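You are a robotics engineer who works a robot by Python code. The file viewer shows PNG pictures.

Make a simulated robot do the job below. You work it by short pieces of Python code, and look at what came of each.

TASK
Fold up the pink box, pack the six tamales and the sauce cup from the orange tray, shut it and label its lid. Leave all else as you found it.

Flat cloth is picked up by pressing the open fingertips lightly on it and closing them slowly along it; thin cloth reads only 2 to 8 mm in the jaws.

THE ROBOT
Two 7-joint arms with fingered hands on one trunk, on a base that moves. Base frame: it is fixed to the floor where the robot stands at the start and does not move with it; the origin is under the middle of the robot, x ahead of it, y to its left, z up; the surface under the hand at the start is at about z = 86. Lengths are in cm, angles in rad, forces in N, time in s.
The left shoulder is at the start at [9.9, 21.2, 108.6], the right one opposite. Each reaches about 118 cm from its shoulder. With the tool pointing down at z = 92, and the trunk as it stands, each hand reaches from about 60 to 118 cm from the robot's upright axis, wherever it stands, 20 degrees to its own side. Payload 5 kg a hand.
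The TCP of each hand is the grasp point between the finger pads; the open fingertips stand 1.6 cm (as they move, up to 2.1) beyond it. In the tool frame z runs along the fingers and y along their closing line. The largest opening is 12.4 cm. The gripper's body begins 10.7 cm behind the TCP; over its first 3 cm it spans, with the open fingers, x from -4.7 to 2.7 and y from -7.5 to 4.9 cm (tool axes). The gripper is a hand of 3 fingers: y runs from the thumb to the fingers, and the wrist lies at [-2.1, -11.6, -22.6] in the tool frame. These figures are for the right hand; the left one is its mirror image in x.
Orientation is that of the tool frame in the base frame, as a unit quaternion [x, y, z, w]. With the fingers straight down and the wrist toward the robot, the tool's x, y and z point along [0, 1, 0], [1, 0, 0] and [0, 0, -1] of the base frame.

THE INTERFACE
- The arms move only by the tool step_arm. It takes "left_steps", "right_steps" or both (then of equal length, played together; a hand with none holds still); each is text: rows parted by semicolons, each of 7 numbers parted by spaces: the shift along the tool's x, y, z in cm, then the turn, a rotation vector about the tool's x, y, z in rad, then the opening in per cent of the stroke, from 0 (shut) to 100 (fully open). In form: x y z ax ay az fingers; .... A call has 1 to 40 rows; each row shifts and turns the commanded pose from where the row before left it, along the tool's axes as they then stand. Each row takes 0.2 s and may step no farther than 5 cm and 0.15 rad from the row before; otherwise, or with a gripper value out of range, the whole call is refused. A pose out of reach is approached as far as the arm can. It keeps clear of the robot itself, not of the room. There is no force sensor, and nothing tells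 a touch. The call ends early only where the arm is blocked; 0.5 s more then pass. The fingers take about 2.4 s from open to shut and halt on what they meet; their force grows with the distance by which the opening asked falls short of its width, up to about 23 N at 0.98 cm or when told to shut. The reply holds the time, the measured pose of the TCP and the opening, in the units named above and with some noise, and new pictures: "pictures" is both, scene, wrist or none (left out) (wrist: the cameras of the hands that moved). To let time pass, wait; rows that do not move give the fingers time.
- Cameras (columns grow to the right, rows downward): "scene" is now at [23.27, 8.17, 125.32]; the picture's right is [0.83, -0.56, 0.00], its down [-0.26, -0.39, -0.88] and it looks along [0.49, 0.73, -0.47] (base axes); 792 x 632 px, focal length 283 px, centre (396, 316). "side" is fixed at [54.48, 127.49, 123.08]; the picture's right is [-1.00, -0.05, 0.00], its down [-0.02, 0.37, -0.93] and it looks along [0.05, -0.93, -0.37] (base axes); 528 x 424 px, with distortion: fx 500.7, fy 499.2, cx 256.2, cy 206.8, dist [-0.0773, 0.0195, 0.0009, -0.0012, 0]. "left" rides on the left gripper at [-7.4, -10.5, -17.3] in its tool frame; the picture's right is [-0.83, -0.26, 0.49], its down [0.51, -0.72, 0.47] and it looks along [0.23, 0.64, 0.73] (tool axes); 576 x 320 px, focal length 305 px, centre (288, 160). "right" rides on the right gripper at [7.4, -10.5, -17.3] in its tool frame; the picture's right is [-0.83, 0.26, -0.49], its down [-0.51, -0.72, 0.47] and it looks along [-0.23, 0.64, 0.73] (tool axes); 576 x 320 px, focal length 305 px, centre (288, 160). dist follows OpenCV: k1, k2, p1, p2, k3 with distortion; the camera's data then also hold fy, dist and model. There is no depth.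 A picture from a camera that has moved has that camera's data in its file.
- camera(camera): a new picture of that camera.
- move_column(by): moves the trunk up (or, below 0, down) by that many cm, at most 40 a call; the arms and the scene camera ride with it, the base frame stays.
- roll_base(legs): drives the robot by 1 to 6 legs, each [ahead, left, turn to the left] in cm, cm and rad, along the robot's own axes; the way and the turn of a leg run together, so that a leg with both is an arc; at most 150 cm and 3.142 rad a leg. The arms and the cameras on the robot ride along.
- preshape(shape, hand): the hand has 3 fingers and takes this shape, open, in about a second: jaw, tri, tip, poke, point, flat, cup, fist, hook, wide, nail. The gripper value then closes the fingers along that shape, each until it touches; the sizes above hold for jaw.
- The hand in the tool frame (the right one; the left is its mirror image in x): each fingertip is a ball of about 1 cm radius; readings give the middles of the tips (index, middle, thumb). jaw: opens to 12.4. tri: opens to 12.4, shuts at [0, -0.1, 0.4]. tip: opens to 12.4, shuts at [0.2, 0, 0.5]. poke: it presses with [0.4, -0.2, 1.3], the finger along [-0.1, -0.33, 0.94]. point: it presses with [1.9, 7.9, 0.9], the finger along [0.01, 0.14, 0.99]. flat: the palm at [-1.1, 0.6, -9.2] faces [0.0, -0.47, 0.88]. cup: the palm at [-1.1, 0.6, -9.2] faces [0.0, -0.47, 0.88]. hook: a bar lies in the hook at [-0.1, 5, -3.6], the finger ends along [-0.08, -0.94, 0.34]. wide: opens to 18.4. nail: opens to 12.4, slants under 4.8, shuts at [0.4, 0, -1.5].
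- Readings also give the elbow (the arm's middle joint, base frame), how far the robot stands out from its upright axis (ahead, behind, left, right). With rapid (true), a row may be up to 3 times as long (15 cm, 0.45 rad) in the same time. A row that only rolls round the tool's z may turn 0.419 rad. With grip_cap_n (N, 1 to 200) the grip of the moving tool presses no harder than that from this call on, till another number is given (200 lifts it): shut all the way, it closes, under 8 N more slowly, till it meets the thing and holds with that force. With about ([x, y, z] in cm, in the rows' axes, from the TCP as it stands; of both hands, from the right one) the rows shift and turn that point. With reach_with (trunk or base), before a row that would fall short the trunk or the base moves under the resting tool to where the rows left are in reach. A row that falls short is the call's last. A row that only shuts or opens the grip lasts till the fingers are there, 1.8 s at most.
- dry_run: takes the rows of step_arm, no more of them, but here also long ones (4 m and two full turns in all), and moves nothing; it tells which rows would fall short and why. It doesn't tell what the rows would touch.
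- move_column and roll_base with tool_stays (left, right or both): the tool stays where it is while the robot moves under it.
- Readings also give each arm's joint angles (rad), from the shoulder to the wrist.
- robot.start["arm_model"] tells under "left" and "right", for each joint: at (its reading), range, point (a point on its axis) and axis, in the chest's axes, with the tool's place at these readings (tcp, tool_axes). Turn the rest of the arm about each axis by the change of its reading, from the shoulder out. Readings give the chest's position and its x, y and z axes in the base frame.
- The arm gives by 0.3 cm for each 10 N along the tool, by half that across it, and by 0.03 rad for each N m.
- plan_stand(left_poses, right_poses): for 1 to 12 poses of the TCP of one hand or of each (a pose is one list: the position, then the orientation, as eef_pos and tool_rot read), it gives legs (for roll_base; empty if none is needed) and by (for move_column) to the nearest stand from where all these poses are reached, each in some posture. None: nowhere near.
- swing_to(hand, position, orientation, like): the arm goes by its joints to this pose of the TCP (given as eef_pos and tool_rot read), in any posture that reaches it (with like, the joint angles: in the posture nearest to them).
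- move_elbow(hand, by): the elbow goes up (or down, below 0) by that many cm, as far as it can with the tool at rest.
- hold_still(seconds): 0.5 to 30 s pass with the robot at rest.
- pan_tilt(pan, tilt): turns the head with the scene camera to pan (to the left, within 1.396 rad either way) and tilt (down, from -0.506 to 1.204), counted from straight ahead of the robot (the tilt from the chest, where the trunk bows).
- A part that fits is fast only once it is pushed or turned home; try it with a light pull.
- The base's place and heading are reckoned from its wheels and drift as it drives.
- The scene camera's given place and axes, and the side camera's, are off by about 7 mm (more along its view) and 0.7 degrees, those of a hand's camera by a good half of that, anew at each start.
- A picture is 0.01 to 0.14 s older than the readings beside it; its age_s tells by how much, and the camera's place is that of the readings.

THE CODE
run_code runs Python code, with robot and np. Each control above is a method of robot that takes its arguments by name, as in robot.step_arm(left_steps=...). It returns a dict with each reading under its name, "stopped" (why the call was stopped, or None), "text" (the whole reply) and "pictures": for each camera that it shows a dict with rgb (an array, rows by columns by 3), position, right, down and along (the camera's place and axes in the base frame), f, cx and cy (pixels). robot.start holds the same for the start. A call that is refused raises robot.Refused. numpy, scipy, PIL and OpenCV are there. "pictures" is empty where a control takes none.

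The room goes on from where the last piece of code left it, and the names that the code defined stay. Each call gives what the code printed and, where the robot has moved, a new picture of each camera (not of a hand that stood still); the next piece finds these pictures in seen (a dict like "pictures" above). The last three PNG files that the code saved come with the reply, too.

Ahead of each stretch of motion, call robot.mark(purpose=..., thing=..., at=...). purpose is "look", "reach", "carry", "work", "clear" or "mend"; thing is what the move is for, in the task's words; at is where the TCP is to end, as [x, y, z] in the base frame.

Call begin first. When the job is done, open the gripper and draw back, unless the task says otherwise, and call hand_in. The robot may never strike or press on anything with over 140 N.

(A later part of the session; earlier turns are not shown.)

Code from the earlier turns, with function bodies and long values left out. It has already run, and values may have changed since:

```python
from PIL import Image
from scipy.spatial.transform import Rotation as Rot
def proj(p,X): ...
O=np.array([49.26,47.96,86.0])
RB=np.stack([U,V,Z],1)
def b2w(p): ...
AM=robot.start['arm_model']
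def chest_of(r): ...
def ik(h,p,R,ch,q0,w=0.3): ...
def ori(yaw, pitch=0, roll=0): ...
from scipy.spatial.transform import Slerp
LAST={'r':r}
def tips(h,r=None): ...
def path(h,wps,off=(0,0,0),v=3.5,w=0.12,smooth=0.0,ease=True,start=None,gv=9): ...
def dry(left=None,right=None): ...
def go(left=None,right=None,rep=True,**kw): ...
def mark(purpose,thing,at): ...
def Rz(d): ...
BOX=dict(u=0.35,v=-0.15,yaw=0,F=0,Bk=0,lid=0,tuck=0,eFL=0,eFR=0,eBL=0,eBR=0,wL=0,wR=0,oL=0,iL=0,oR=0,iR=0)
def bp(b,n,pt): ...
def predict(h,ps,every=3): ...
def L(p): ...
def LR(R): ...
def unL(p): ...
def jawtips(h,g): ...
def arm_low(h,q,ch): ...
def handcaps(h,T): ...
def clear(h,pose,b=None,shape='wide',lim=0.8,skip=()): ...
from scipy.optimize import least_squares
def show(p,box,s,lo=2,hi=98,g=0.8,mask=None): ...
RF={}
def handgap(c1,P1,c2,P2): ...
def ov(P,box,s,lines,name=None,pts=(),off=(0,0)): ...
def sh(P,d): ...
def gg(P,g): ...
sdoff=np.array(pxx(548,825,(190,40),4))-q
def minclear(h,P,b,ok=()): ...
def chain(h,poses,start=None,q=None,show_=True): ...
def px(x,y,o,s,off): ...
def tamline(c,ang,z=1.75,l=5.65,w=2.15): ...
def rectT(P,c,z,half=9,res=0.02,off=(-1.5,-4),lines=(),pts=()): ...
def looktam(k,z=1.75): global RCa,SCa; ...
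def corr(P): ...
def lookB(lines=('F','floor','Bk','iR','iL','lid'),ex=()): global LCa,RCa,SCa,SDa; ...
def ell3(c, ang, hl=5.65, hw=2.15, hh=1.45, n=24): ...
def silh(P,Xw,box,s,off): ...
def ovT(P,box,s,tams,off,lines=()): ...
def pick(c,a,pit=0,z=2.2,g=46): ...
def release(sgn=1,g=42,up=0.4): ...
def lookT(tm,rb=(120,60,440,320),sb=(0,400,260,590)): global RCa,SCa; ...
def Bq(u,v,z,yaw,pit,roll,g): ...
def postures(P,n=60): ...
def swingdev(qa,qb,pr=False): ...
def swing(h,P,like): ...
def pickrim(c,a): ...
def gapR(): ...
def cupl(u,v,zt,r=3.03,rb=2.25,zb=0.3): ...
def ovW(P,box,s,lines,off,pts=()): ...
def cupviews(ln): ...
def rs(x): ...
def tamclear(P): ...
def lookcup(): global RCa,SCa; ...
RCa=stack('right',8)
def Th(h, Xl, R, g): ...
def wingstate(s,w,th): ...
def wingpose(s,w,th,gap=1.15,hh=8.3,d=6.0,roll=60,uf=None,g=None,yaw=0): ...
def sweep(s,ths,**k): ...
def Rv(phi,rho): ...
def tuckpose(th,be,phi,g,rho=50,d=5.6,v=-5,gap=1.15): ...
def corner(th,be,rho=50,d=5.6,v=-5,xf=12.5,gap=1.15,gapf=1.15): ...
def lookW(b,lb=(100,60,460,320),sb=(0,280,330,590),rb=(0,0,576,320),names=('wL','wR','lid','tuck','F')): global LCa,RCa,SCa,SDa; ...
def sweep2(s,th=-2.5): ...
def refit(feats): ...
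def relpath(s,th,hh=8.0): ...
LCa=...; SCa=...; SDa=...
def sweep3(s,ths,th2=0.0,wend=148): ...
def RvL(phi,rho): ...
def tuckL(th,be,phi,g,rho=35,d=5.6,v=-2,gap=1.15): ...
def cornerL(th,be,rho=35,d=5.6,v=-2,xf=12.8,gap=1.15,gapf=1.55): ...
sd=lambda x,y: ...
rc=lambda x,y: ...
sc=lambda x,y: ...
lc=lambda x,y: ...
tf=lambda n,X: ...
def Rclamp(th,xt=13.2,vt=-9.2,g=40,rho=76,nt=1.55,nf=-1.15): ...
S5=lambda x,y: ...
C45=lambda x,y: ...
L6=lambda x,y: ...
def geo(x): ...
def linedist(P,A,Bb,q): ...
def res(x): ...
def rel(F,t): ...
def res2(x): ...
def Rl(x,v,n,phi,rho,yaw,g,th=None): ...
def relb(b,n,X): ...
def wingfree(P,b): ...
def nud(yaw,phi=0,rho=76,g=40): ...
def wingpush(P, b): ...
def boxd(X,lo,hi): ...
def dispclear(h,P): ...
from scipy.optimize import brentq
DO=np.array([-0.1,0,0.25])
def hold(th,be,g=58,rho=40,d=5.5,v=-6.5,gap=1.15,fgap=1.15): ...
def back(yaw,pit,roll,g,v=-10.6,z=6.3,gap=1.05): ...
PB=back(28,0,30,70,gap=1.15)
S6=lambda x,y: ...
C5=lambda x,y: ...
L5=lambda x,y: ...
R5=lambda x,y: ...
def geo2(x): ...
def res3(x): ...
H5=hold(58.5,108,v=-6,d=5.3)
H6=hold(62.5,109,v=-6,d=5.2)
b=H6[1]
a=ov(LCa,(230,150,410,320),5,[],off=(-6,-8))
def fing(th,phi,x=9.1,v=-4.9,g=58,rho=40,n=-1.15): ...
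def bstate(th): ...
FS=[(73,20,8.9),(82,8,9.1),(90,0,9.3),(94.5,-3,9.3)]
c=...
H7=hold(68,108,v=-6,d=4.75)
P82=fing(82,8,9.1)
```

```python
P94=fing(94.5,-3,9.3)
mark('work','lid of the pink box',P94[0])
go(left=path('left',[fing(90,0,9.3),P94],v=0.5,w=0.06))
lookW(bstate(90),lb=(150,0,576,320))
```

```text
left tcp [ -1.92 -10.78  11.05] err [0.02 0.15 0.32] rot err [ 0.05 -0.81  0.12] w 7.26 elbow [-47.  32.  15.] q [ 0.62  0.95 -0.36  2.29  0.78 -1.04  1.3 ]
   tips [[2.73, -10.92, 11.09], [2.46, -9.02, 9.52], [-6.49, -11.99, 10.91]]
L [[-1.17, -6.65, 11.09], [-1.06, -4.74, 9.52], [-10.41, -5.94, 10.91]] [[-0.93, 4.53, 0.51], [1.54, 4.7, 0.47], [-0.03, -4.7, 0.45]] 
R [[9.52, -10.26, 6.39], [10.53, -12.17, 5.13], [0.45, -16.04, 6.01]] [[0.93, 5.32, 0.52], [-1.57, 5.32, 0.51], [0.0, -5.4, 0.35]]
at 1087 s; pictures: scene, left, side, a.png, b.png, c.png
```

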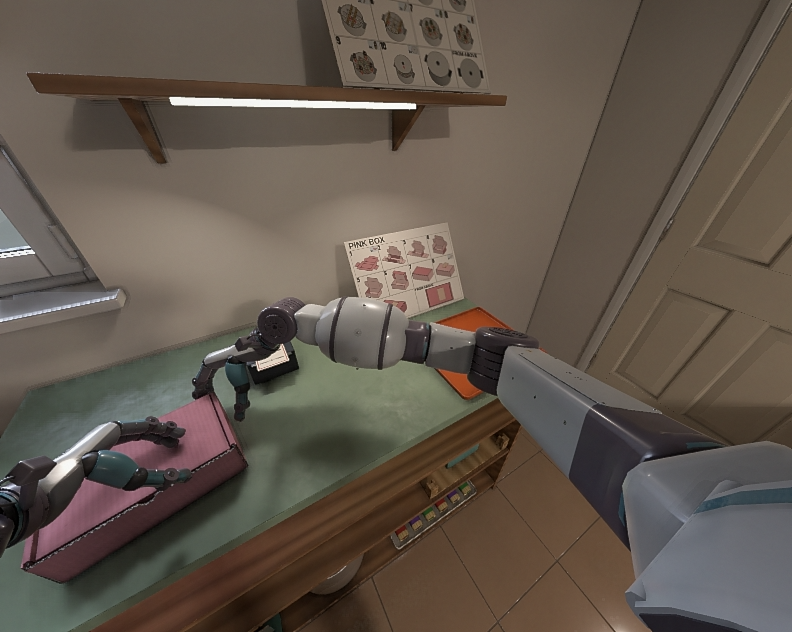

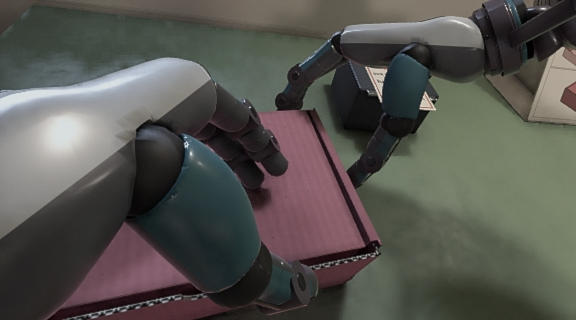

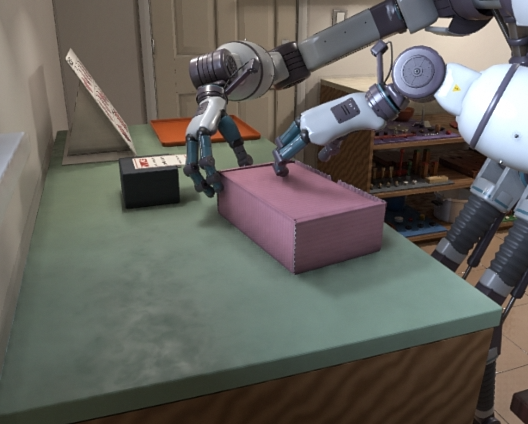

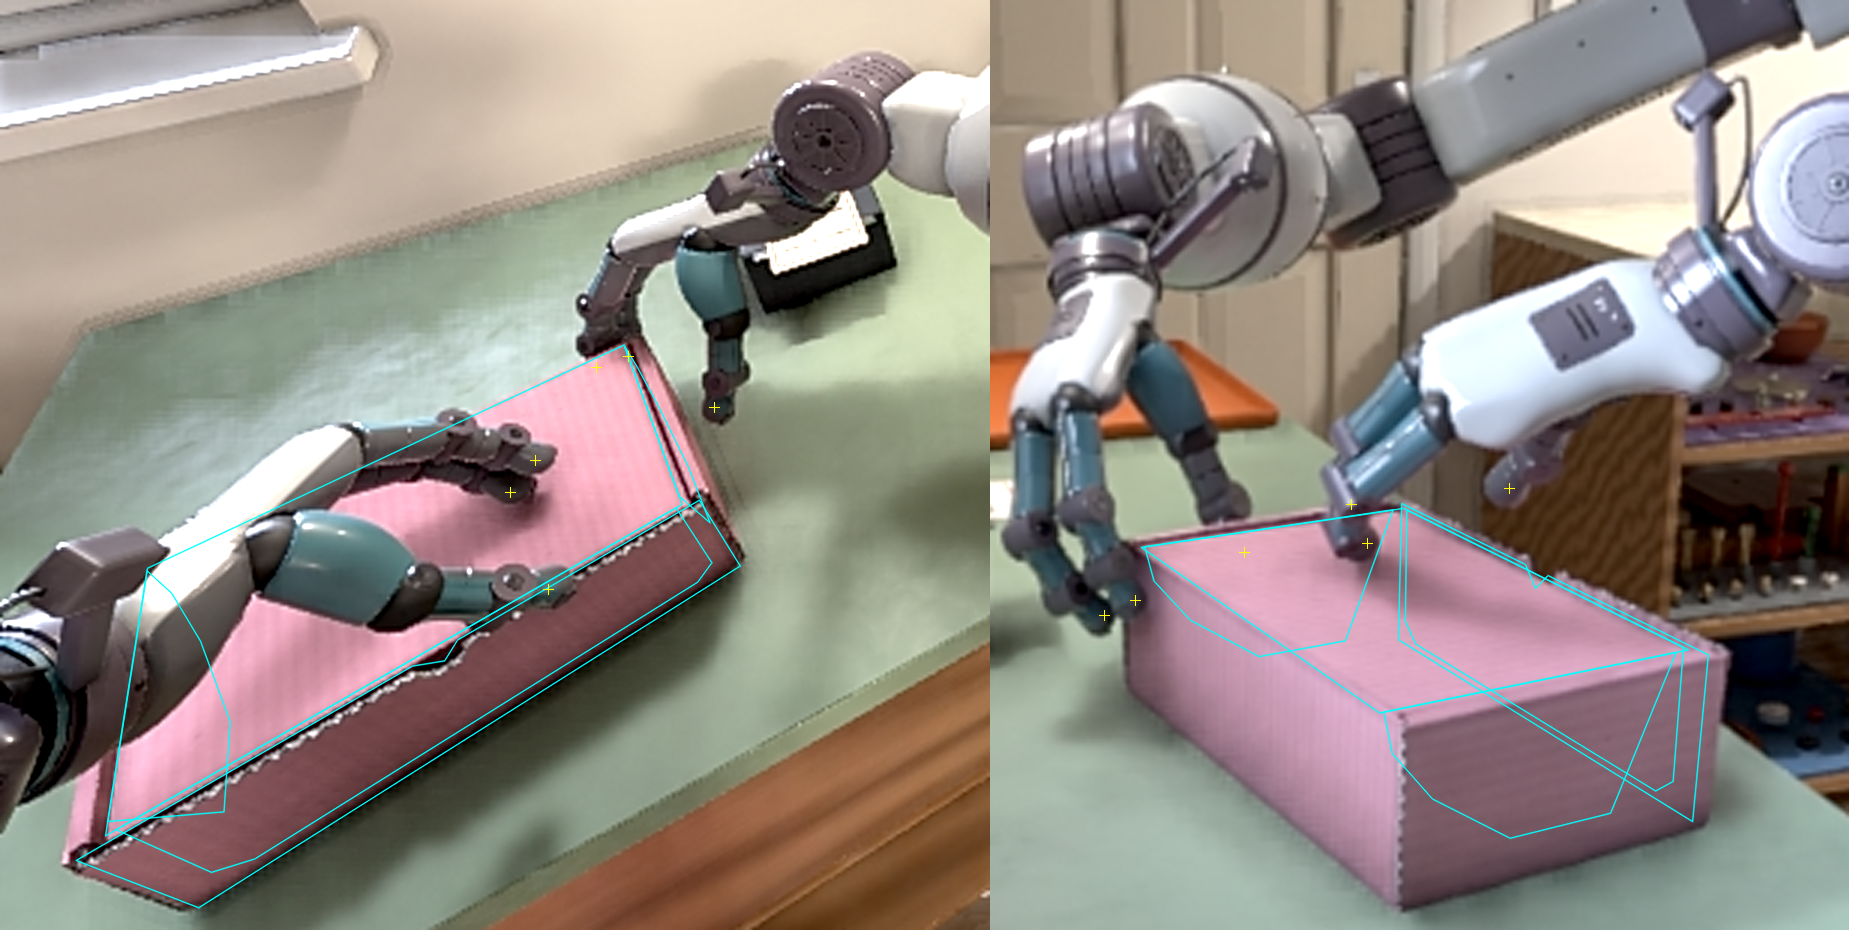

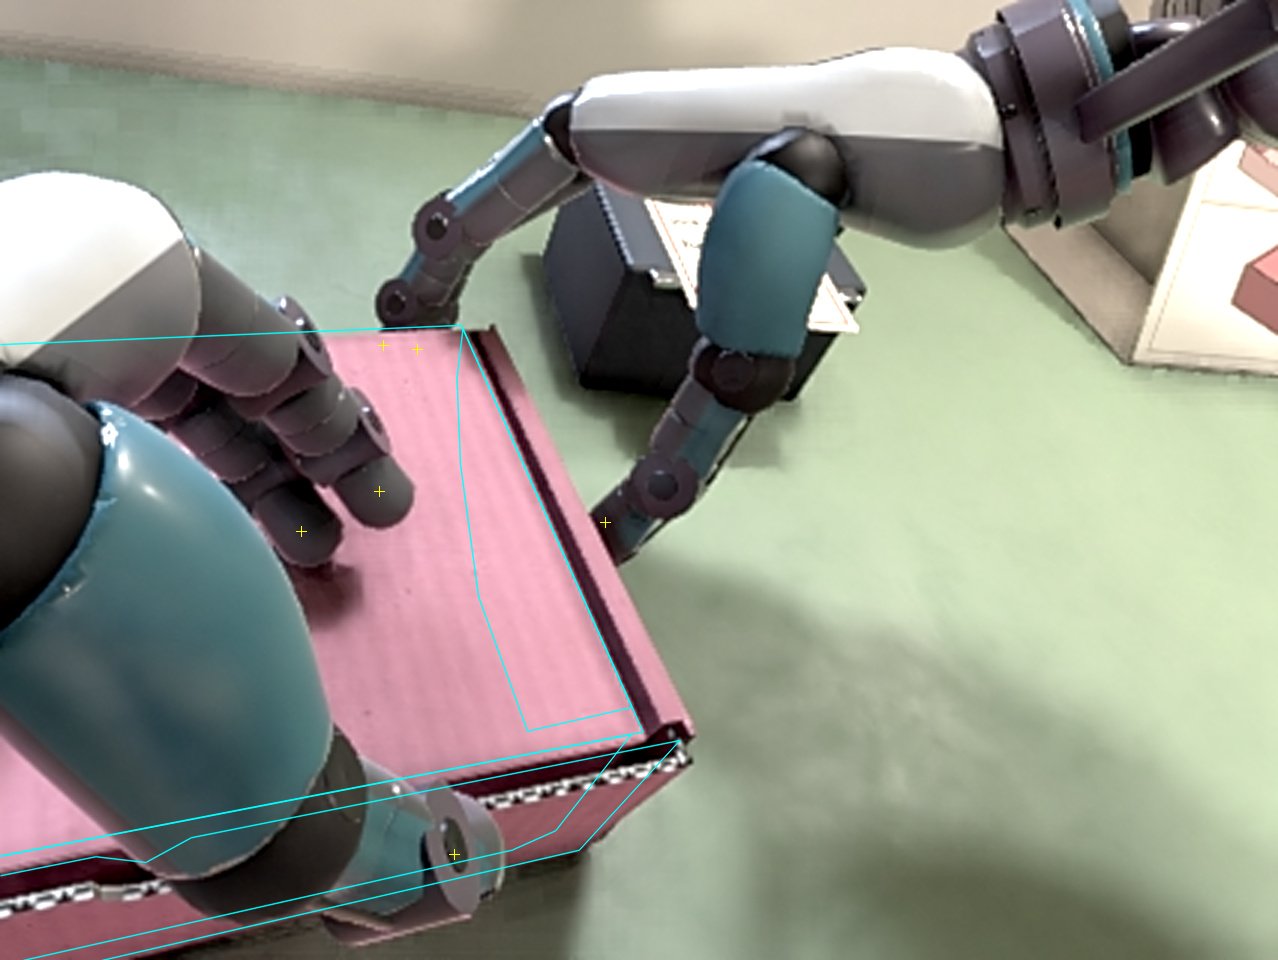

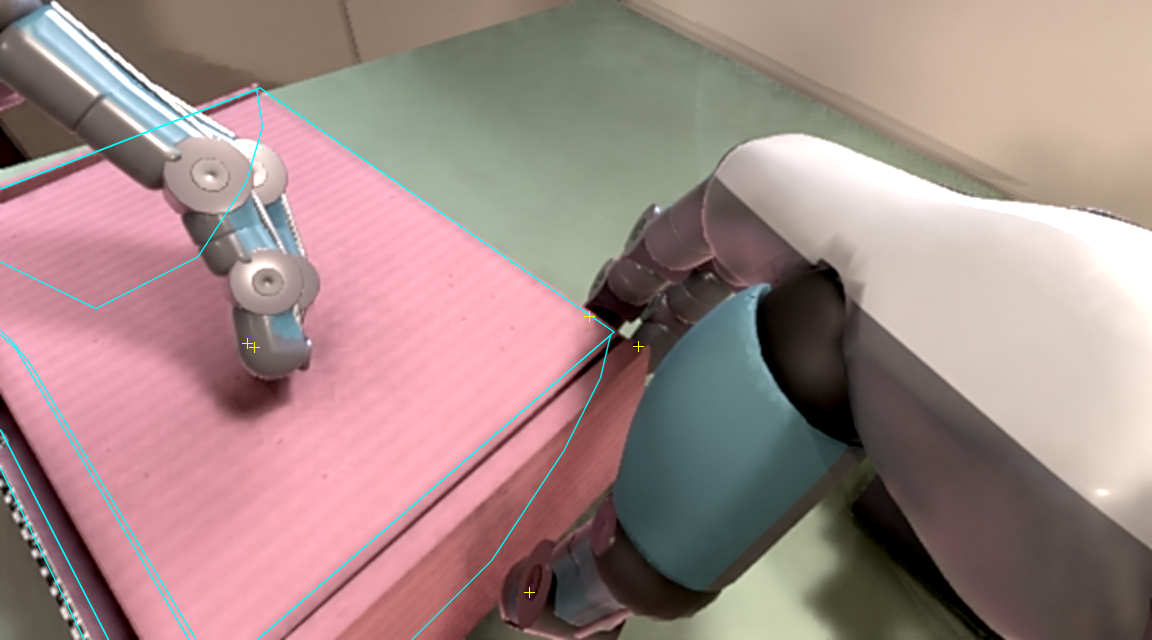

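```python
BOX.update(lid=90,tuck=89)
def crop_at(P,X,half,s,hw=None,**k):
    q=proj(P,b2w(np.array(X,float))).astype(int);H,W=P['rgb'].shape[:2];hw=hw or half
    box=(max(0,q[0]-hw),max(0,q[1]-half),min(W,q[0]+hw),min(H,q[1]+half));return show(P,box,s,lo=1,hi=99.5),box
for k,n in (('labL','a.png'),('labD','b.png'),('labR','c.png')):
    P=RF[k];print(k,((np.array(P['position'])-O)@RB).round(1),P['rgb'].shape)
    im,box=crop_at(P,(22,-28.5,5),60 if k!='labD' else 45,8 if k!='labD' else 11,hw=75 if k!='labD' else 55);print(box);Image.fromarray(im).save(n)
print([k for k in RF])
```

```text
labL [ 9.9 -2.6 49.6] (320, 576, 3)
(np.int64(270), np.int64(135), np.int64(420), np.int64(255))
labD [30.7 73.6 37.1] (424, 528, 3)
(np.int64(107), np.int64(127), np.int64(217), np.int64(217))
labR [ -7.4 -27.1  30.7] (320, 576, 3)
(np.int64(436), np.int64(56), 576, np.int64(176))
['phi60', 'a', 'h', 'q20', 'q50', 's6', 's3', 's0', 't50', 't80', 'u6', 'e0', 'e1', 'e2', 'e3', 'e4', 'v0', 'v40', 'v80', 'w45', 'w30', 'w20', 'w12', 'w12b', 'x0', 'y0', 'y40', 'y55', 'z40', 'z22', 'z22b', 'z0', 'zo', 'z12', 'z45', 'z75', 'za', 'zb75', 'zb60', 'zc78', 'zd', 'n0', 'n0s', 'n1', 'n1s', 'n1r', 'n2', 'p0', 'p0l', 'p0s', 'p40', 'p40l', 'p40s', 'p75', 'p75l', 'p75s', 'q0', 'q0l', 'q0s', 'q45', 'q45l', 'q45s', 'q80', 'q80l', 'q80s', 'q82', 'q82l', 'q82s', 'q105', 'q105l', 'q105s', 'r0', 'r0l', 'r0s', 's0l', 's0s', 'e0l', 'e0d', 'e1l', 'e1d', 'e2l', 'e2d', 'e3l', 'e3d', 't0', 't0s', 't1', 't1s', 't1c', 't2', 't2s', 't2c', 't3', 't3s', 't3c', 't4', 't4s', 't4c', 't5', 't5s', 't5c', 'u0l', 'u0s', 'u0c', 'u1l', 'u1s', 'u1c', 'v0s', 'v0c', 'v0l', 'v1', 'v1s', 'v1c', 'v1l', 'w0', 'w0s', 'w0c', 'w0l', 'w1', 'w1s', 'w1c', 'w1l', 'tray0', 'tray1', 'side1', 'hT3', 'hT5', 'hT1', 'hT2', 'hT6', 'hcup', 'labL',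 'labS', 'labD', 'labR', 'R33']
at 1087 s; pictures: a.png, b.png, c.png
```

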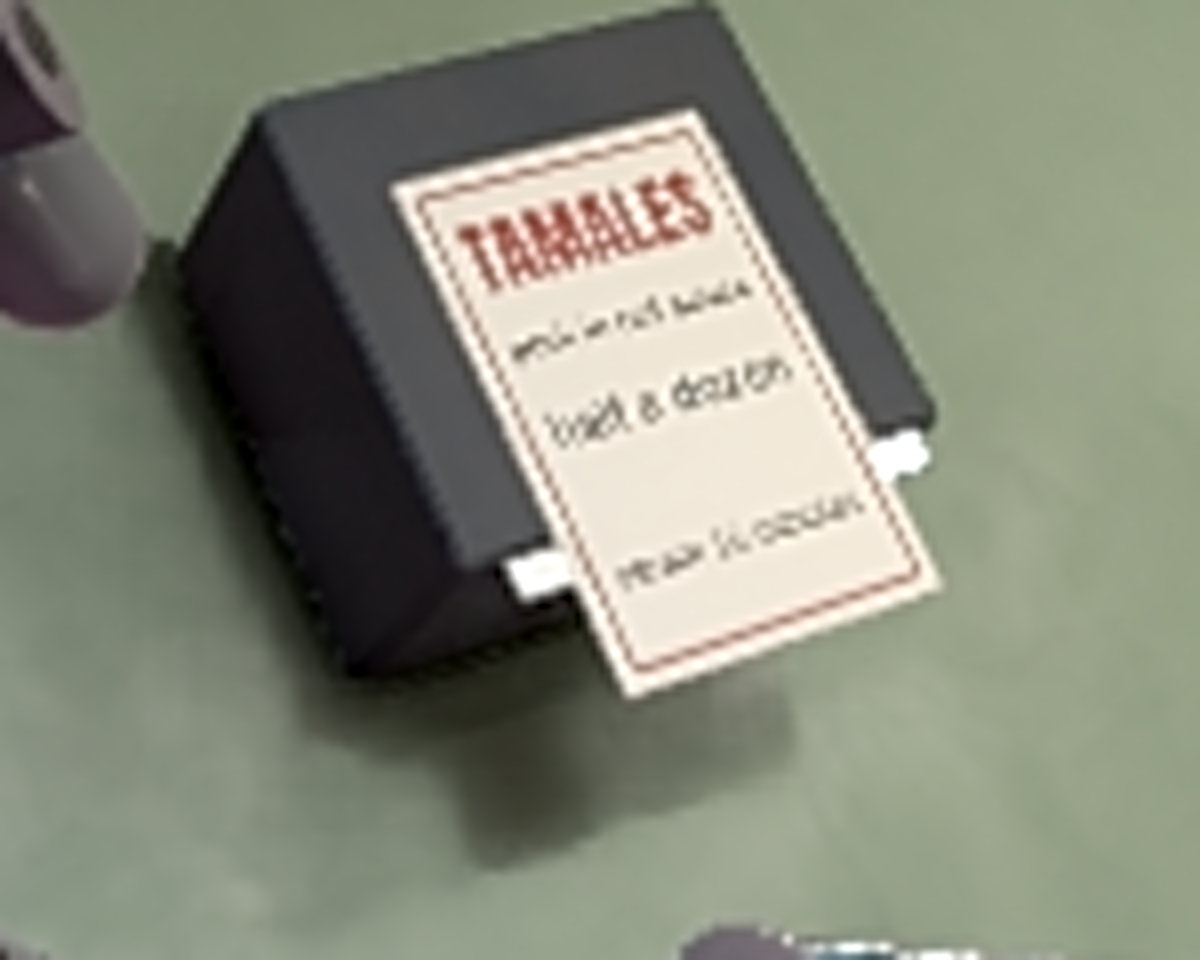

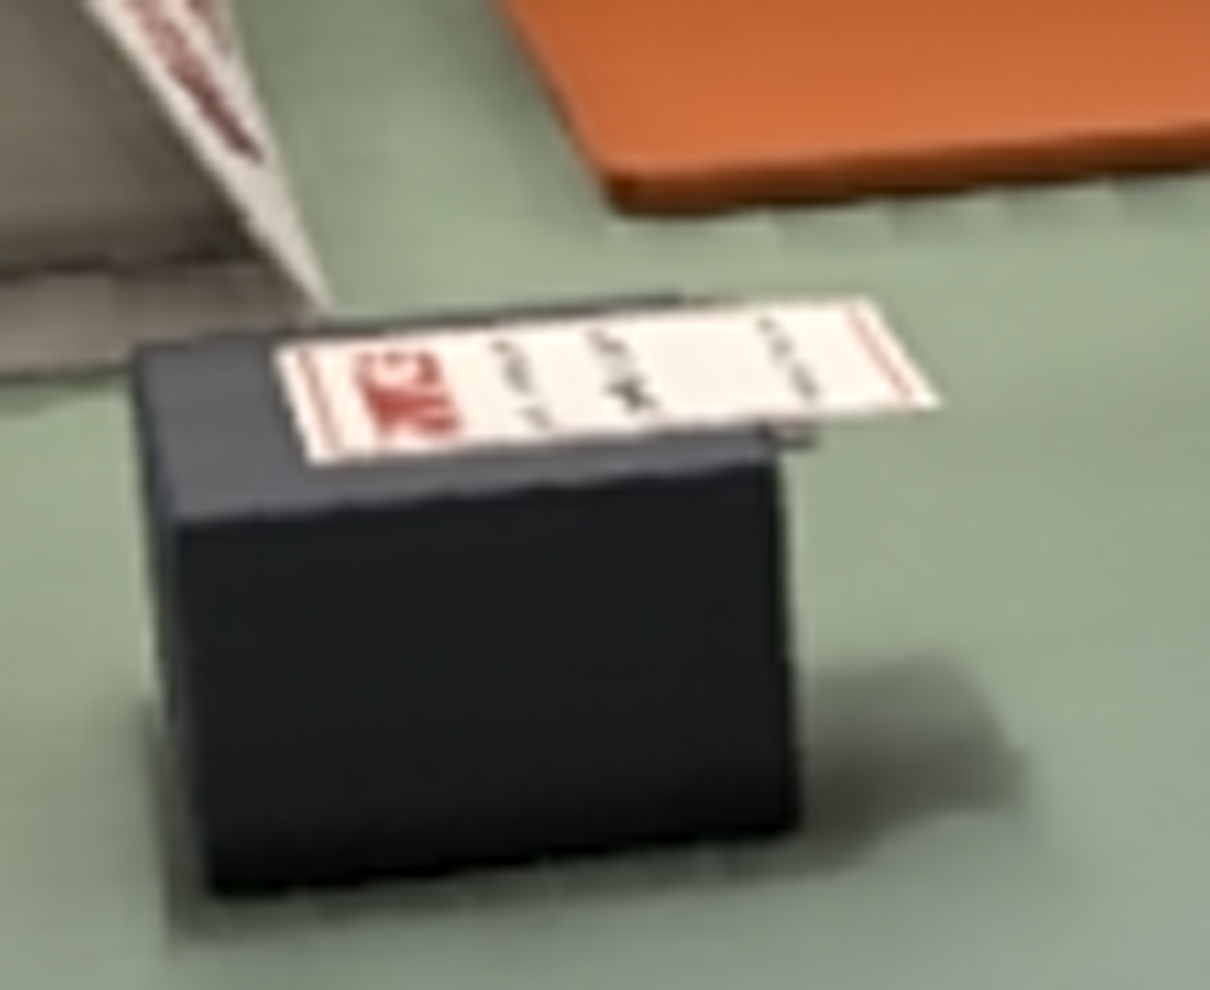

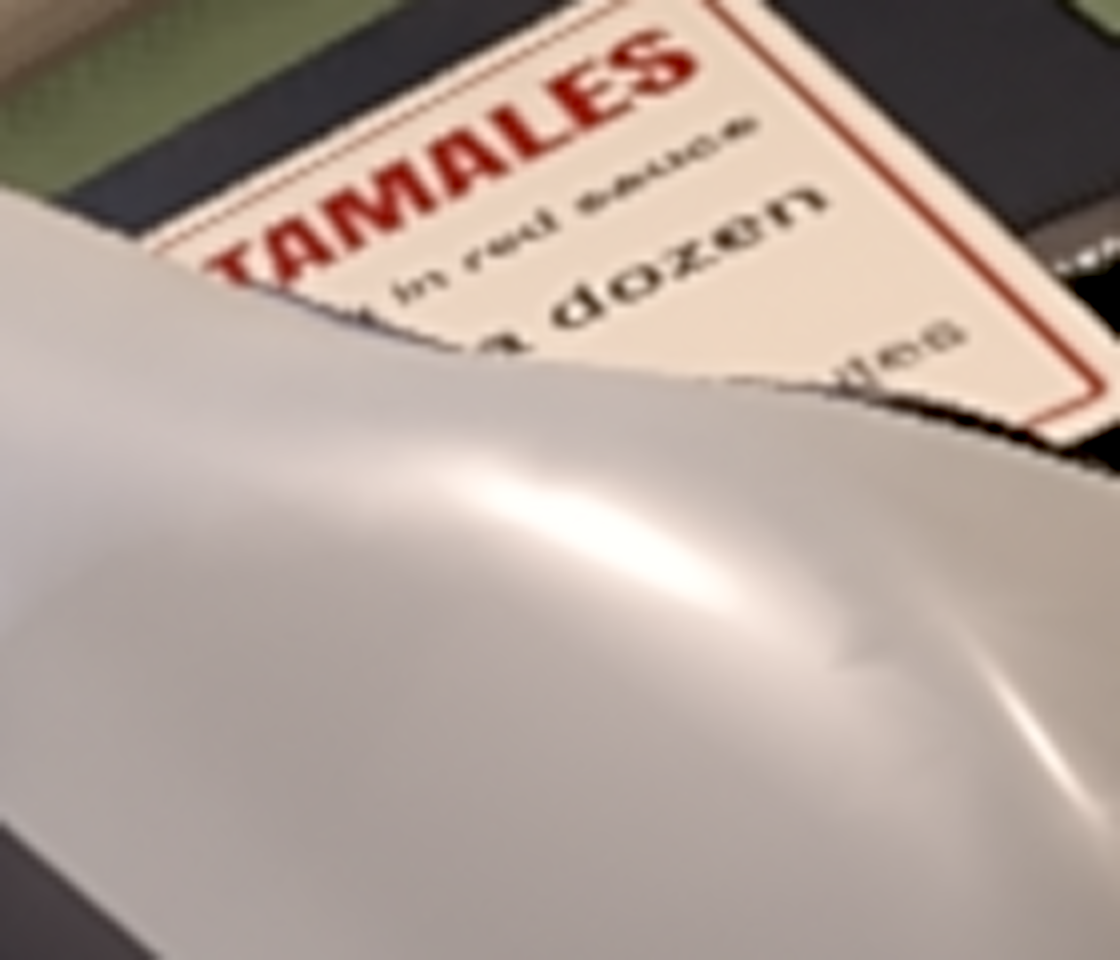

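```python
im,boxS=crop_at(RF['labS'],(22,-28.5,5),35,14,hw=40);print(boxS);Image.fromarray(im).save('a.png')
pL=lambda x,y:np.array(px(x,y,(270,135),8,(-6,-8)));pD=lambda x,y:np.array(px(x,y,(107,127),11,sdoff))
def labgeo(x):
    u,v,yaw,h,ll,lw,ov_,bl,bw=x[:9];R=Rz(yaw);o=np.array([u,v,0]);return lambda a,b,z=None:o+R@np.array([a,b,h if z is None else z])
def resl(x):
    u,v,yaw,h,ll,lw,ov_,bl,bw=x[:9];G_=labgeo(x);r=[]
    for P,o,f,ob in ((RF['labL'],x[9:11],pL,[((ll,lw/2),(390,188)),((ll,-lw/2),(698,108)),((0,-lw/2),(943,587)),((0,lw/2),(632,698)),((ov_+bl,bw/2),(263,106)),((ov_+bl,-bw/2),(714,1)),((ov_,-bw/2),(938,417)),((ov_,bw/2),(462,570)),((ov_,bw/2,0),(350,682)),((ov_+bl,bw/2,0),(180,268))]),
                     (RF['labD'],x[11:13],pD,[((ll,lw/2),(312,462)),((ll,-lw/2),(274,349)),((0,-lw/2),(870,298)),((0,lw/2),(943,404)),((ov_+bl,bw/2),(176,524)),((ov_+bl,-bw/2),(131,348)),((ov_,bw/2),(780,462)),((ov_,-bw/2),(682,297)),((ov_+bl,bw/2,0),(208,899)),((ov_,bw/2,0),(802,830))])):
        for a,q in ob: r+=list(proj(P,b2w(G_(*a)))+o-f(*q))
    return np.r_[r,0.3*x[9:13]]
s=least_squares(resl,[15.5,-28.5,0,7.5,11.7,7.65,3.2,11,12,0,0,0,0]);print(s.x.round(2));print(s.fun.round(1));LABX=s.x
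print(AM['right']['range'])
```

```text
(np.int64(228), np.int64(326), np.int64(308), np.int64(396))
[ 16.74 -29.58   1.52   7.35  11.56   7.71   3.39  10.72  11.71   3.47   4.5   -2.45   0.2 ]
[-0.2 -0.1 -0.8  0.3  0.5  0.2 -0.2  0.4 -0.6 -0.1 -0.1 -0.3  0.6 -0.2  0.7 -0.2  0.5  0.3 -0.6 -0.7 -0.1  0.5  0.5  0.6 -0.3  0.8 -0.5  0.7 -0.1 -1.   0.9
 -0.7 -0.6 -0.4  0.2 -0.2  0.6 -0.4 -0.5  0.1  1.   1.4 -0.7  0.1]
[[-1.15192, 2.96706], [-0.40143, 2.56563], [-2.56563, 2.56563], [0.03491, 2.51327], [-2.86234, 2.86234], [-2.00713, 2.00713], [-3.00197, 3.00197]]
at 1087 s; pictures: a.png
```

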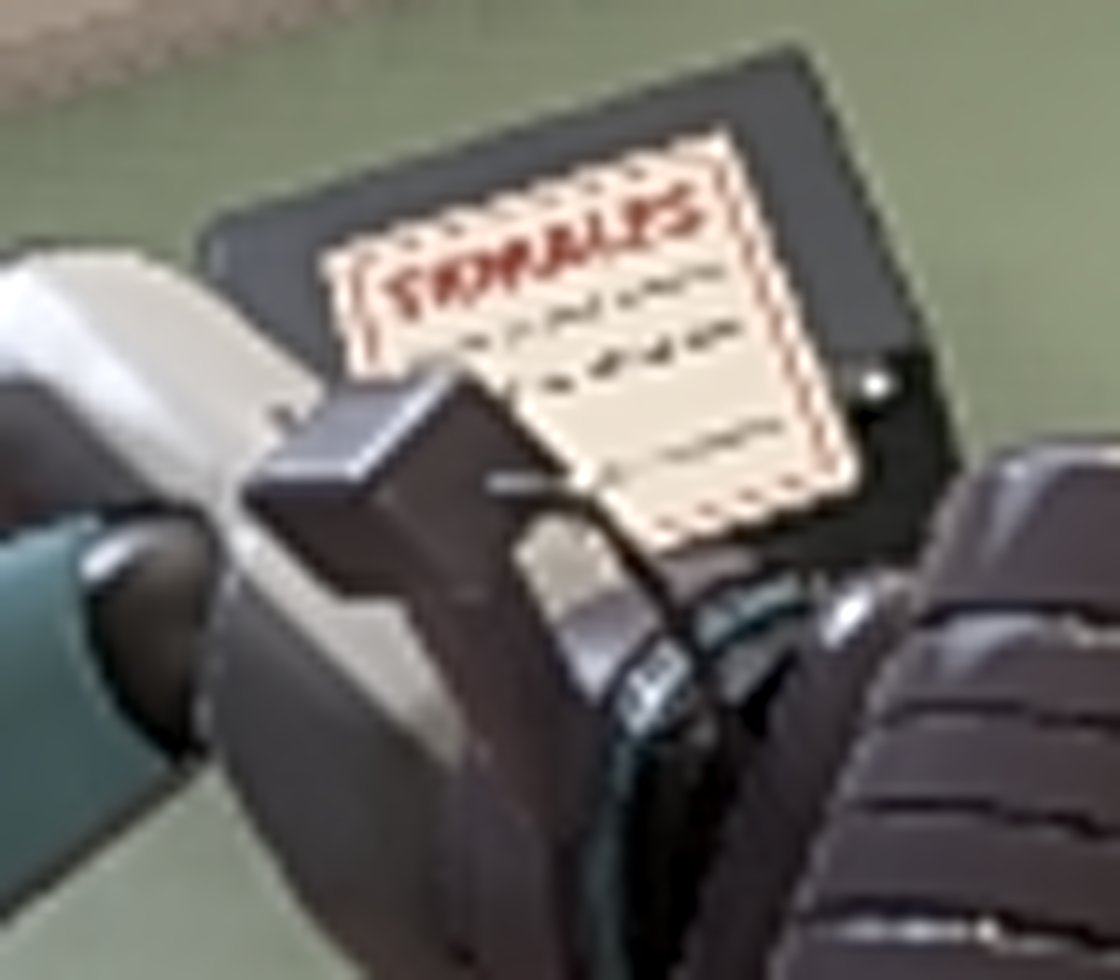

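```python
def RA(p,yaw=0): return Rz(yaw)@ori(0,90-p,0)
def RBp(p,yaw=0): return RA(p,yaw)@Rz(180)
GP=np.array([16.74+1.3,-29.55,7.4])
r_=LAST['r'];ch_=chest_of(r_);rg=np.array(AM['right']['range']);rng=np.random.default_rng(1)
def sols(P,n=30):
    out=[]
    for i in range(n):
        q0=rg[:,0]+(rg[:,1]-rg[:,0])*rng.uniform(0.15,0.85,7);q0[:4]=np.array([1,0.5,-0.9,1.6])+rng.normal(0,0.4,4)
        q,e,m=ik('right',b2w(P[0]),RB@P[1],ch_,q0,w=0.05)
        if e<0.1 and m>0.1: out.append((round(float(m),2),q.round(2).tolist(),[x.round(0).tolist() for x in arm_low('right',q,ch_)]))
    out.sort(key=lambda x:-x[0]);return out
for nm,R in (('A28',RA(28)),('B5',RBp(5)),('B5y25',RBp(5,25))):
    P=[GP-0.45*R[:,2],R,0];print(nm,chain('right',[P])[0])
    o=sols(P);seenb=set()
    for x in o:
        k=(x[1][4]>0,x[1][5]>0,round(x[2][1][2]/12))
        if k not in seenb: seenb.add(k);print('   ',x)
```

```text
A28 (np.float64(0.59), np.float64(0.0), [0.79, 0.38, -0.82, 1.81, -1.04, -0.85, 1.42], [[-17.0, -42.0, 5.0], [-37.0, -64.0, 1.0], [-8.0, -32.0, 8.0]])
    (0.7, [0.78, 0.37, -0.81, 1.81, -1.04, -0.84, 1.41], [[-17.0, -42.0, 5.0], [-38.0, -63.0, 1.0], [-8.0, -32.0, 8.0]])
    (0.7, [0.74, 0.33, -0.74, 1.81, 2.08, 0.79, -1.77], [[-17.0, -41.0, 4.0], [-39.0, -62.0, -0.0], [-8.0, -32.0, 8.0]])
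    (0.7, [1.26, 0.58, -1.45, 1.81, -0.84, -1.26, 1.75], [[-12.0, -45.0, 10.0], [-25.0, -72.0, 15.0], [-8.0, -32.0, 8.0]])
    (0.68, [1.36, 0.58, -1.57, 1.81, -0.8, -1.32, 1.82], [[-12.0, -45.0, 11.0], [-23.0, -72.0, 18.0], [-8.0, -32.0, 8.0]])
    (0.68, [0.98, 0.5, -1.09, 1.81, 2.18, 1.05, -1.57], [[-15.0, -44.0, 7.0], [-32.0, -69.0, 7.0], [-8.0, -32.0, 8.0]])
B5 (np.float64(0.54), np.float64(0.0), [1.96, 0.44, -2.03, 1.85, 0.5, -1.19, -1.31], [[-6.0, -40.0, 27.0], [-13.0, -66.0, 40.0], [-4.0, -27.0, 21.0]])
    (0.66, [1.76, 0.5, -1.79, 1.85, 0.43, -1.28, -1.5], [[-6.0, -41.0, 24.0], [-15.0, -69.0, 33.0], [-4.0, -27.0, 21.0]])
    (0.66, [1.67, 0.52, -1.68, 1.85, 0.39, -1.31, -1.58], [[-7.0, -41.0, 23.0], [-16.0, -69.0, 29.0], [-4.0, -27.0, 21.0]])
    (0.6, [1.33, 0.49, -1.26, 1.85, 0.24, -1.41, -1.89], [[-8.0, -41.0, 19.0], [-21.0, -68.0, 17.0], [-4.0, -27.0, 21.0]])
    (0.54, [0.88, 0.18, -0.66, 1.85, -0.08, -1.46, -2.46], [[-12.0, -36.0, 14.0], [-33.0, -55.0, 2.0], [-4.0, -27.0, 21.0]])
B5y25 (np.float64(0.0), np.float64(0.01), [0.7, -0.02, -0.24, 1.89, 0.19, -1.37, 3.0], [[-14.0, -40.0, 13.0], [-39.0, -47.0, -2.0], [-3.0, -37.0, 21.0]])
    (0.62, [1.78, 0.68, -1.81, 1.89, 0.48, -0.84, -1.87], [[-7.0, -50.0, 25.0], [-19.0, -76.0, 34.0], [-3.0, -37.0, 21.0]])
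    (0.62, [1.27, 0.64, -1.17, 1.89, 0.48, -1.04, -2.35], [[-9.0, -49.0, 19.0], [-25.0, -75.0, 18.0], [-3.0, -37.0, 21.0]])
    (0.6, [1.22, 0.63, -1.1, 1.89, 0.47, -1.06, -2.4], [[-9.0, -49.0, 19.0], [-26.0, -74.0, 16.0], [-3.0, -37.0, 21.0]])
    (0.44, [2.02, 0.6, -2.12, 1.89, 0.42, -0.74, -1.59], [[-6.0, -49.0, 28.0], [-16.0, -73.0, 43.0], [-3.0, -37.0, 21.0]])
    (0.27, [0.94, 0.44, -0.71, 1.89, 0.4, -1.2, -2.73], [[-11.0, -47.0, 15.0], [-32.0, -67.0, 6.0], [-3.0, -37.0, 21.0]])
    (0.21, [1.5, 0.69, -1.46, 1.9, -2.65, 0.95, 1.0], [[-8.0, -50.0, 22.0], [-22.0, -76.0, 25.0], [-3.0, -37.0, 21.0]])
    (0.19, [1.21, 0.62, -1.09, 1.9, -2.67, 1.07, 0.73], [[-9.0, -49.0, 19.0], [-26.0, -74.0, 16.0], [-3.0, -37.0, 21.0]])
at 1087 s; pictures: none, as the robot has not moved
```

```python
LAB=dict(u=16.74,v=-29.58,yaw=1.5,z=7.37)
def labP(dep,p,g,dz=0,dv=0,lab=None):
    lab=lab or LAB;R=RBp(p,lab['yaw']);X=np.array([lab['u'],lab['v'],lab['z']])+Rz(lab['yaw'])@np.array([dep,dv,dz]);return [X-0.45*R[:,2],R,g]
def dclear(h,P,skip=()):
    m=(99,'');o=np.array([LAB['u'],LAB['v'],0]);Q=Rz(LAB['yaw'])
    for a,c,r,n in handcaps(h,jawtips(h,P[2])):
        X=(P[0]+np.linspace(a,c,12)@P[1].T-o)@Q
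        for nm,lo,hi in (('block',(3.39,-5.9,0),(14.2,5.9,7.35)),('bar',(2.55,-5.3,7.0),(3.4,5.3,7.35)),('label',(0,-3.86,7.35),(11.6,3.86,7.4))):
            if nm not in skip: m=min(m,(round(float(boxd(X,lo,hi).min()-r),2),n+'-'+nm))
    return m
PRE=labP(-5,8,20,dz=1.0);GR=labP(1.3,6,18)
print(np.degrees(Rot.from_matrix(PB[1].T@PRE[1]).magnitude()))
print(dclear('right',GR),dclear('right',GR,('label',)),dclear('right',gg(GR,0),('label',)),clear('right',GR,BOX,shape='jaw',lim=4),clear('right',PRE,BOX,shape='jaw',lim=4))
sl=Slerp([0,1],Rot.from_matrix([PB[1],PRE[1]]))
WR=[[PB[0]+np.array([1.2,-1.0,4.5]),sl(0.06).as_matrix(),68],[np.array([10,-22,15.5]),sl(0.3).as_matrix(),52],[np.array([9,-27.5,14.5]),sl(0.68).as_matrix(),32],[np.array([10,-29.6,10.5]),sl(0.95).as_matrix(),22],PRE]
pr=path('right',WR,v=3,w=0.14,smooth=1.2)
print(len(pr),[minclear('right',P,BOX) for P in pr]);print([dclear('right',P)[0] for P in pr]);predict('right',pr,3)
# placing
def placeP(s,p,g=0,dz=0,du=0):
    X=np.array([5.78+du,-2.1,8.6+dz])+10.26*np.array([-np.cos(np.radians(s)),0,np.sin(np.radians(s))]);R=LR(RBp(p));return [L(X)-0.45*R[:,2],R,g]
for s_,p_ in ((22,28),(20,26),(18,30)):
    P=placeP(s_,p_);print(s_,p_,clear('right',P,BOX,shape='jaw',lim=2),clear('right',gg(P,12),BOX,shape='jaw',lim=2),chain('right',[PRE,P])[1])
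```

```text
171.56555272566897
(1.08, 'f0-label') (1.24, 'f0-bar') (0.45, 'f0-bar') {'f0-table': 1.0, 'f1-table': 1.0} {'f0-table': 2.05, 'f1-table': 2.05}
24 [(0.18, 'f0-Bk'), (0.18, 'f0-Bk'), (1.02, 'f0-lid'), (1.92, 'f0-lid'), (2.56, 'f1-sR'), (3.27, 'f1-sR'), (3.87, 'f0-sR'), (4, None), (4, None), (4, None), (4, None), (4, None), (4, None), (3.9, 'f0-sR'), (3.87, 'f0-sR'), (3.77, 'f1-sR'), (3.77, 'f1-oR'), (4, None), (4, None), (4, None), (4, None), (3.62, 'f0-table'), (2.59, 'f0-table'), (2.05, 'f0-table')]
[7.14, 8.52, 8.75, 8.89, 9.07, 9.39, 9.49, 9.41, 9.2, 8.9, 8.57, 8.28, 8.04, 7.85, 7.69, 7.48, 7.17, 6.8, 6.43, 6.06, 5.62, 5.02, 4.57, 4.39]
0 [ 10.6 -17.1   7.2] [ 1.46  0.49 -1.18  1.56  1.41 -0.94  0.33] e 0.00 m 0.89 bulb,elb,wr [  2. -46.  24.] [-18. -68.  22.] [ 10. -34.  26.]
3 [ 11.1 -19.   12. ] [ 1.6   0.46 -1.21  1.54  1.46 -1.12  0.09] e 0.00 m 0.86 bulb,elb,wr [  4. -44.  31.] [-15. -67.  28.] [ 12. -32.  34.]
6 [ 10.3 -21.3  14.6] [ 1.71  0.44 -1.28  1.57  1.44 -1.27 -0.17] e 0.00 m 0.74 bulb,elb,wr [  4. -42.  36.] [-14. -66.  32.] [ 10. -30.  39.]
9 [  9.7 -23.5  15.2] [ 1.78  0.43 -1.37  1.64  1.37 -1.36 -0.42] e 0.00 m 0.64 bulb,elb,wr [  2. -39.  38.] [-13. -66.  35.] [  8. -27.  40.]
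12 [  9.4 -25.5  14.9] [ 1.84  0.44 -1.47  1.73  1.26 -1.41 -0.64] e 0.00 m 0.59 bulb,elb,wr [ -1. -38.  39.] [-13. -66.  37.] [  3. -24.  40.]
15 [  9.1 -27.3  14.3] [ 1.89  0.46 -1.59  1.86  1.1  -1.43 -0.86] e 0.00 m 0.58 bulb,elb,wr [ -4. -37.  37.] [-13. -67.  39.] [ -2. -24.  37.]
18 [  9.5 -28.5  12.5] [ 1.92  0.47 -1.74  1.96  0.89 -1.4  -1.06] e 0.00 m 0.55 bulb,elb,wr [ -7. -38.  34.] [-13. -67.  40.] [ -6. -24.  32.]
21 [ 10.5 -29.5   9.9] [ 1.94  0.5  -1.92  2.02  0.63 -1.33 -1.26] e 0.00 m 0.49 bulb,elb,wr [ -9. -40.  30.] [-14. -69.  40.] [ -9. -27.  26.]
23 [ 11.3 -29.7   8.4] [ 1.94  0.5  -1.98  2.01  0.52 -1.28 -1.33] e 0.00 m 0.50 bulb,elb,wr [-10. -41.  28.] [-14. -69.  40.] [ -9. -28.  23.]
22 28 {'f0-F': 0.64, 'f0-lid': 0.68, 'f0-tuck': 0.77, 'f1-F': 0.69, 'f1-lid': 0.68, 'f1-tuck': 0.77} {'f0-F': 0.22, 'f0-lid': 0.25, 'f0-tuck': 0.35, 'f1-F': 0.3, 'f1-lid': 0.25, 'f1-tuck': 0.35} (np.float64(0.49), np.float64(0.0), [2.0, 0.11, -1.8, 1.92, 1.08, -1.39, -1.44], [[-12.0, -21.0, 36.0], [-9.0, -50.0, 43.0], [-16.0, -8.0, 33.0]])
20 26 {'f0-F': 0.19, 'f0-lid': 0.23, 'f0-tuck': 0.31, 'f1-F': 0.27, 'f1-lid': 0.23, 'f1-tuck': 0.31} {'f0-F': -0.23, 'f0-lid': -0.19, 'f0-tuck': -0.11, 'f1-F': -0.12, 'f1-lid': -0.19, 'f1-tuck': -0.11} (np.float64(0.49), np.float64(0.0), [1.99, 0.11, -1.81, 1.93, 1.03, -1.4, -1.41], [[-13.0, -21.0, 36.0], [-9.0, -50.0, 43.0], [-17.0, -8.0, 33.0]])
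18 30 {'f0-F': 0.26, 'f0-lid': 0.26, 'f0-tuck': 0.36, 'f1-F': 0.33, 'f1-lid': 0.26, 'f1-tuck': 0.36} {'f0-F': -0.16, 'f0-lid': -0.15, 'f0-tuck': -0.06, 'f1-F': -0.06, 'f1-lid': -0.15, 'f1-tuck': -0.06} (np.float64(0.49), np.float64(0.0), [1.99, 0.11, -1.79, 1.91, 1.11, -1.38, -1.46], [[-12.0, -21.0, 36.0], [-9.0, -50.0, 43.0], [-15.0, -8.0, 33.0]])
at 1087 s; pictures: none, as the robot has not moved
```

```python
def tipL(u,v,z,yaw=-15,phi=-10,rho=40,g=0):
    R=LR(Rz(yaw)@RvL(phi,rho));return [L((u,v,z))-R@jawtips('left',g)[1],R,g]
PPl=placeP(22,31)
HG=lambda Pl,Pr:handgap(handcaps('left',jawtips('left',Pl[2])),Pl,handcaps('right',jawtips('right',Pr[2])),Pr)
for yaw,phi,rho in ((0,-10,40),(-15,-10,40),(-30,-10,40),(-15,0,50),(-30,0,45),(-15,-10,55)):
    P=tipL(4.5,-2.1,10.1,yaw,phi,rho);print(yaw,phi,rho,[unL(t).round(1).tolist() for t in P[0]+jawtips('left',0)@P[1].T],HG(P,PPl),HG(P,gg(PPl,15)),chain('left',[P])[0])
```

```text
0 -10 40 [[4.8, -3.9, 11.6], [4.5, -2.1, 10.1], [2.6, -3.2, 11.5]] (2.48, 'th1/th2') (2.04, 'th1/th2') (np.float64(0.32), np.float64(0.0), [0.84, 0.9, -0.41, 2.01, 1.04, -1.13, 1.12], [[-15.0, 16.0, 25.0], [-40.0, 30.0, 16.0], [-5.0, 8.0, 29.0]])
-15 -10 40 [[4.3, -3.9, 11.6], [4.5, -2.1, 10.1], [2.4, -2.7, 11.5]] (2.65, 'th1/th2') (2.32, 'th1/th2') (np.float64(0.35), np.float64(0.0), [0.9, 0.89, -0.42, 1.89, 1.3, -1.16, 0.76], [[-12.0, 17.0, 25.0], [-39.0, 30.0, 17.0], [-1.0, 11.0, 29.0]])
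-30 -10 40 [[3.8, -3.8, 11.6], [4.5, -2.1, 10.1], [2.3, -2.1, 11.5]] (3.1, 'th1/th2') (2.77, 'th1/th2') (np.float64(0.35), np.float64(0.0), [0.98, 0.84, -0.45, 1.75, 1.49, -1.27, 0.44], [[-8.0, 18.0, 25.0], [-36.0, 28.0, 17.0], [4.0, 12.0, 29.0]])
-15 0 50 [[4.1, -3.6, 11.9], [4.5, -2.1, 10.1], [2.2, -2.4, 11.4]] (2.52, 'th1/th2') (2.32, 'th1/th2') (np.float64(0.34), np.float64(0.0), [0.73, 0.91, -0.32, 1.9, 1.42, -0.88, 0.62], [[-16.0, 20.0, 21.0], [-44.0, 31.0, 15.0], [-4.0, 13.0, 24.0]])
-30 0 45 [[3.7, -3.6, 11.8], [4.5, -2.1, 10.1], [2.2, -1.9, 11.3]] (3.03, 'th1/th2') (2.81, 'th1/th2') (np.float64(0.34), np.float64(0.0), [0.86, 0.86, -0.36, 1.78, 1.59, -1.09, 0.3], [[-11.0, 20.0, 22.0], [-39.0, 29.0, 15.0], [1.0, 15.0, 26.0]])
-15 -10 55 [[4.5, -3.5, 12.0], [4.5, -2.1, 10.1], [2.5, -2.4, 11.8]] (2.93, 'th1/th2') (2.61, 'th1/th2') (np.float64(0.36), np.float64(0.0), [0.77, 0.86, -0.31, 1.83, 1.5, -1.03, 0.7], [[-14.0, 20.0, 21.0], [-42.0, 29.0, 14.0], [-1.0, 15.0, 25.0]])
at 1087 s; pictures: none, as the robot has not moved
```

```python
PRE=labP(-5,10,20,dz=1.2);sl=Slerp([0,1],Rot.from_matrix([PB[1],PRE[1]]))
WR=[[PB[0]+np.array([1.4,-0.9,4.5]),sl(0.05).as_matrix(),68],[np.array([10,-22,15.5]),sl(0.3).as_matrix(),52],[np.array([9,-27.5,14.5]),sl(0.68).as_matrix(),32],[np.array([10,-29.6,10.8]),sl(0.95).as_matrix(),22],PRE]
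pr=path('right',WR,v=3,w=0.14,smooth=1.2)
LW=tipL(3.0,3.5,14.5,-15,-10,45,0)
pl2=path('left',[gg(sh(P94,(0,0,2.5)),54),LW],v=1.3,w=0.06,gv=7,smooth=0.8)
print([minclear('right',P,BOX)[0] for P in pr],[minclear('left',P,BOX)[0] for P in pl2])
print(min(HG(pl2[min(i,len(pl2)-1)],P) for i,P in enumerate(pr)))
dry(left=pl2,right=pr)
mark('reach','label',PRE[0])
go(left=pl2,right=pr)
lookW(BOX,lb=(150,0,576,320),names=('lid','F'))
```

```text
[0.23, 0.33, 1.17, 1.97, 2.58, 3.22, 3.86, 4, 4, 4, 4, 4, 4, 4, 3.98, 3.88, 3.86, 4, 4, 4, 4, 4, 2.97, 2.41] [-0.06, 0.75, 1.7, 2.23, 2.53, 2.8, 3.07, 3.36, 3.65, 3.95, 4, 4, 4, 4]
(8.32, 'f0/f0')
left 14 every row is in reach
left fingertips at the last pose, as now bent (base frame): [[58.0, 48.7, 101.6], [57.5, 50.3, 99.9], [49.0, 47.0, 102.6]]
right 24 every row is in reach
right fingertips at the last pose, as now bent (base frame): [[69.4, 22.6, 89.4], [68.6, 24.9, 89.4], [70.8, 24.0, 100.0]]
left tcp [ 4.07 -0.91 16.05] err [-0.03 -0.05 -0.05] rot err [-0.05 -0.52  0.44] w 0.02 elbow [-43.  34.  21.] q [ 0.82  1.03 -0.33  1.92  1.51 -1.08  0.72]
   tips [[4.57, -2.09, 16.42], [4.21, -0.0, 14.71], [3.64, -1.05, 15.93]]
right tcp [ 11.08 -29.71   8.76] err [-0.22  0.01  0.11] rot err [ 0.12  0.06 -0.  ] w 2.56 elbow [-14. -70.  39.] q [ 1.92  0.52 -1.94  2.02  0.57 -1.29 -1.38]
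   tips [[11.15, -30.63, 6.77], [11.06, -28.22, 6.41], [11.76, -29.7, 10.83]]
L [[2.33, 1.66, 16.42], [2.38, 3.78, 14.71], [1.62, 2.86, 15.93]] [[-1.14, 0.51, 0.49], [1.57, 0.31, 0.28], [0.01, -0.39, 0.25]] 
R [[3.35, -27.6, 6.77], [3.72, -25.22, 6.41], [4.12, -26.81, 10.83]] [[0.92, 1.95, 0.39], [-1.49, 2.31, 0.43], [0.0, -2.16, 0.3]]
at 1092 s; pictures: scene, right, left, side, a.png, b.png, c.png
```

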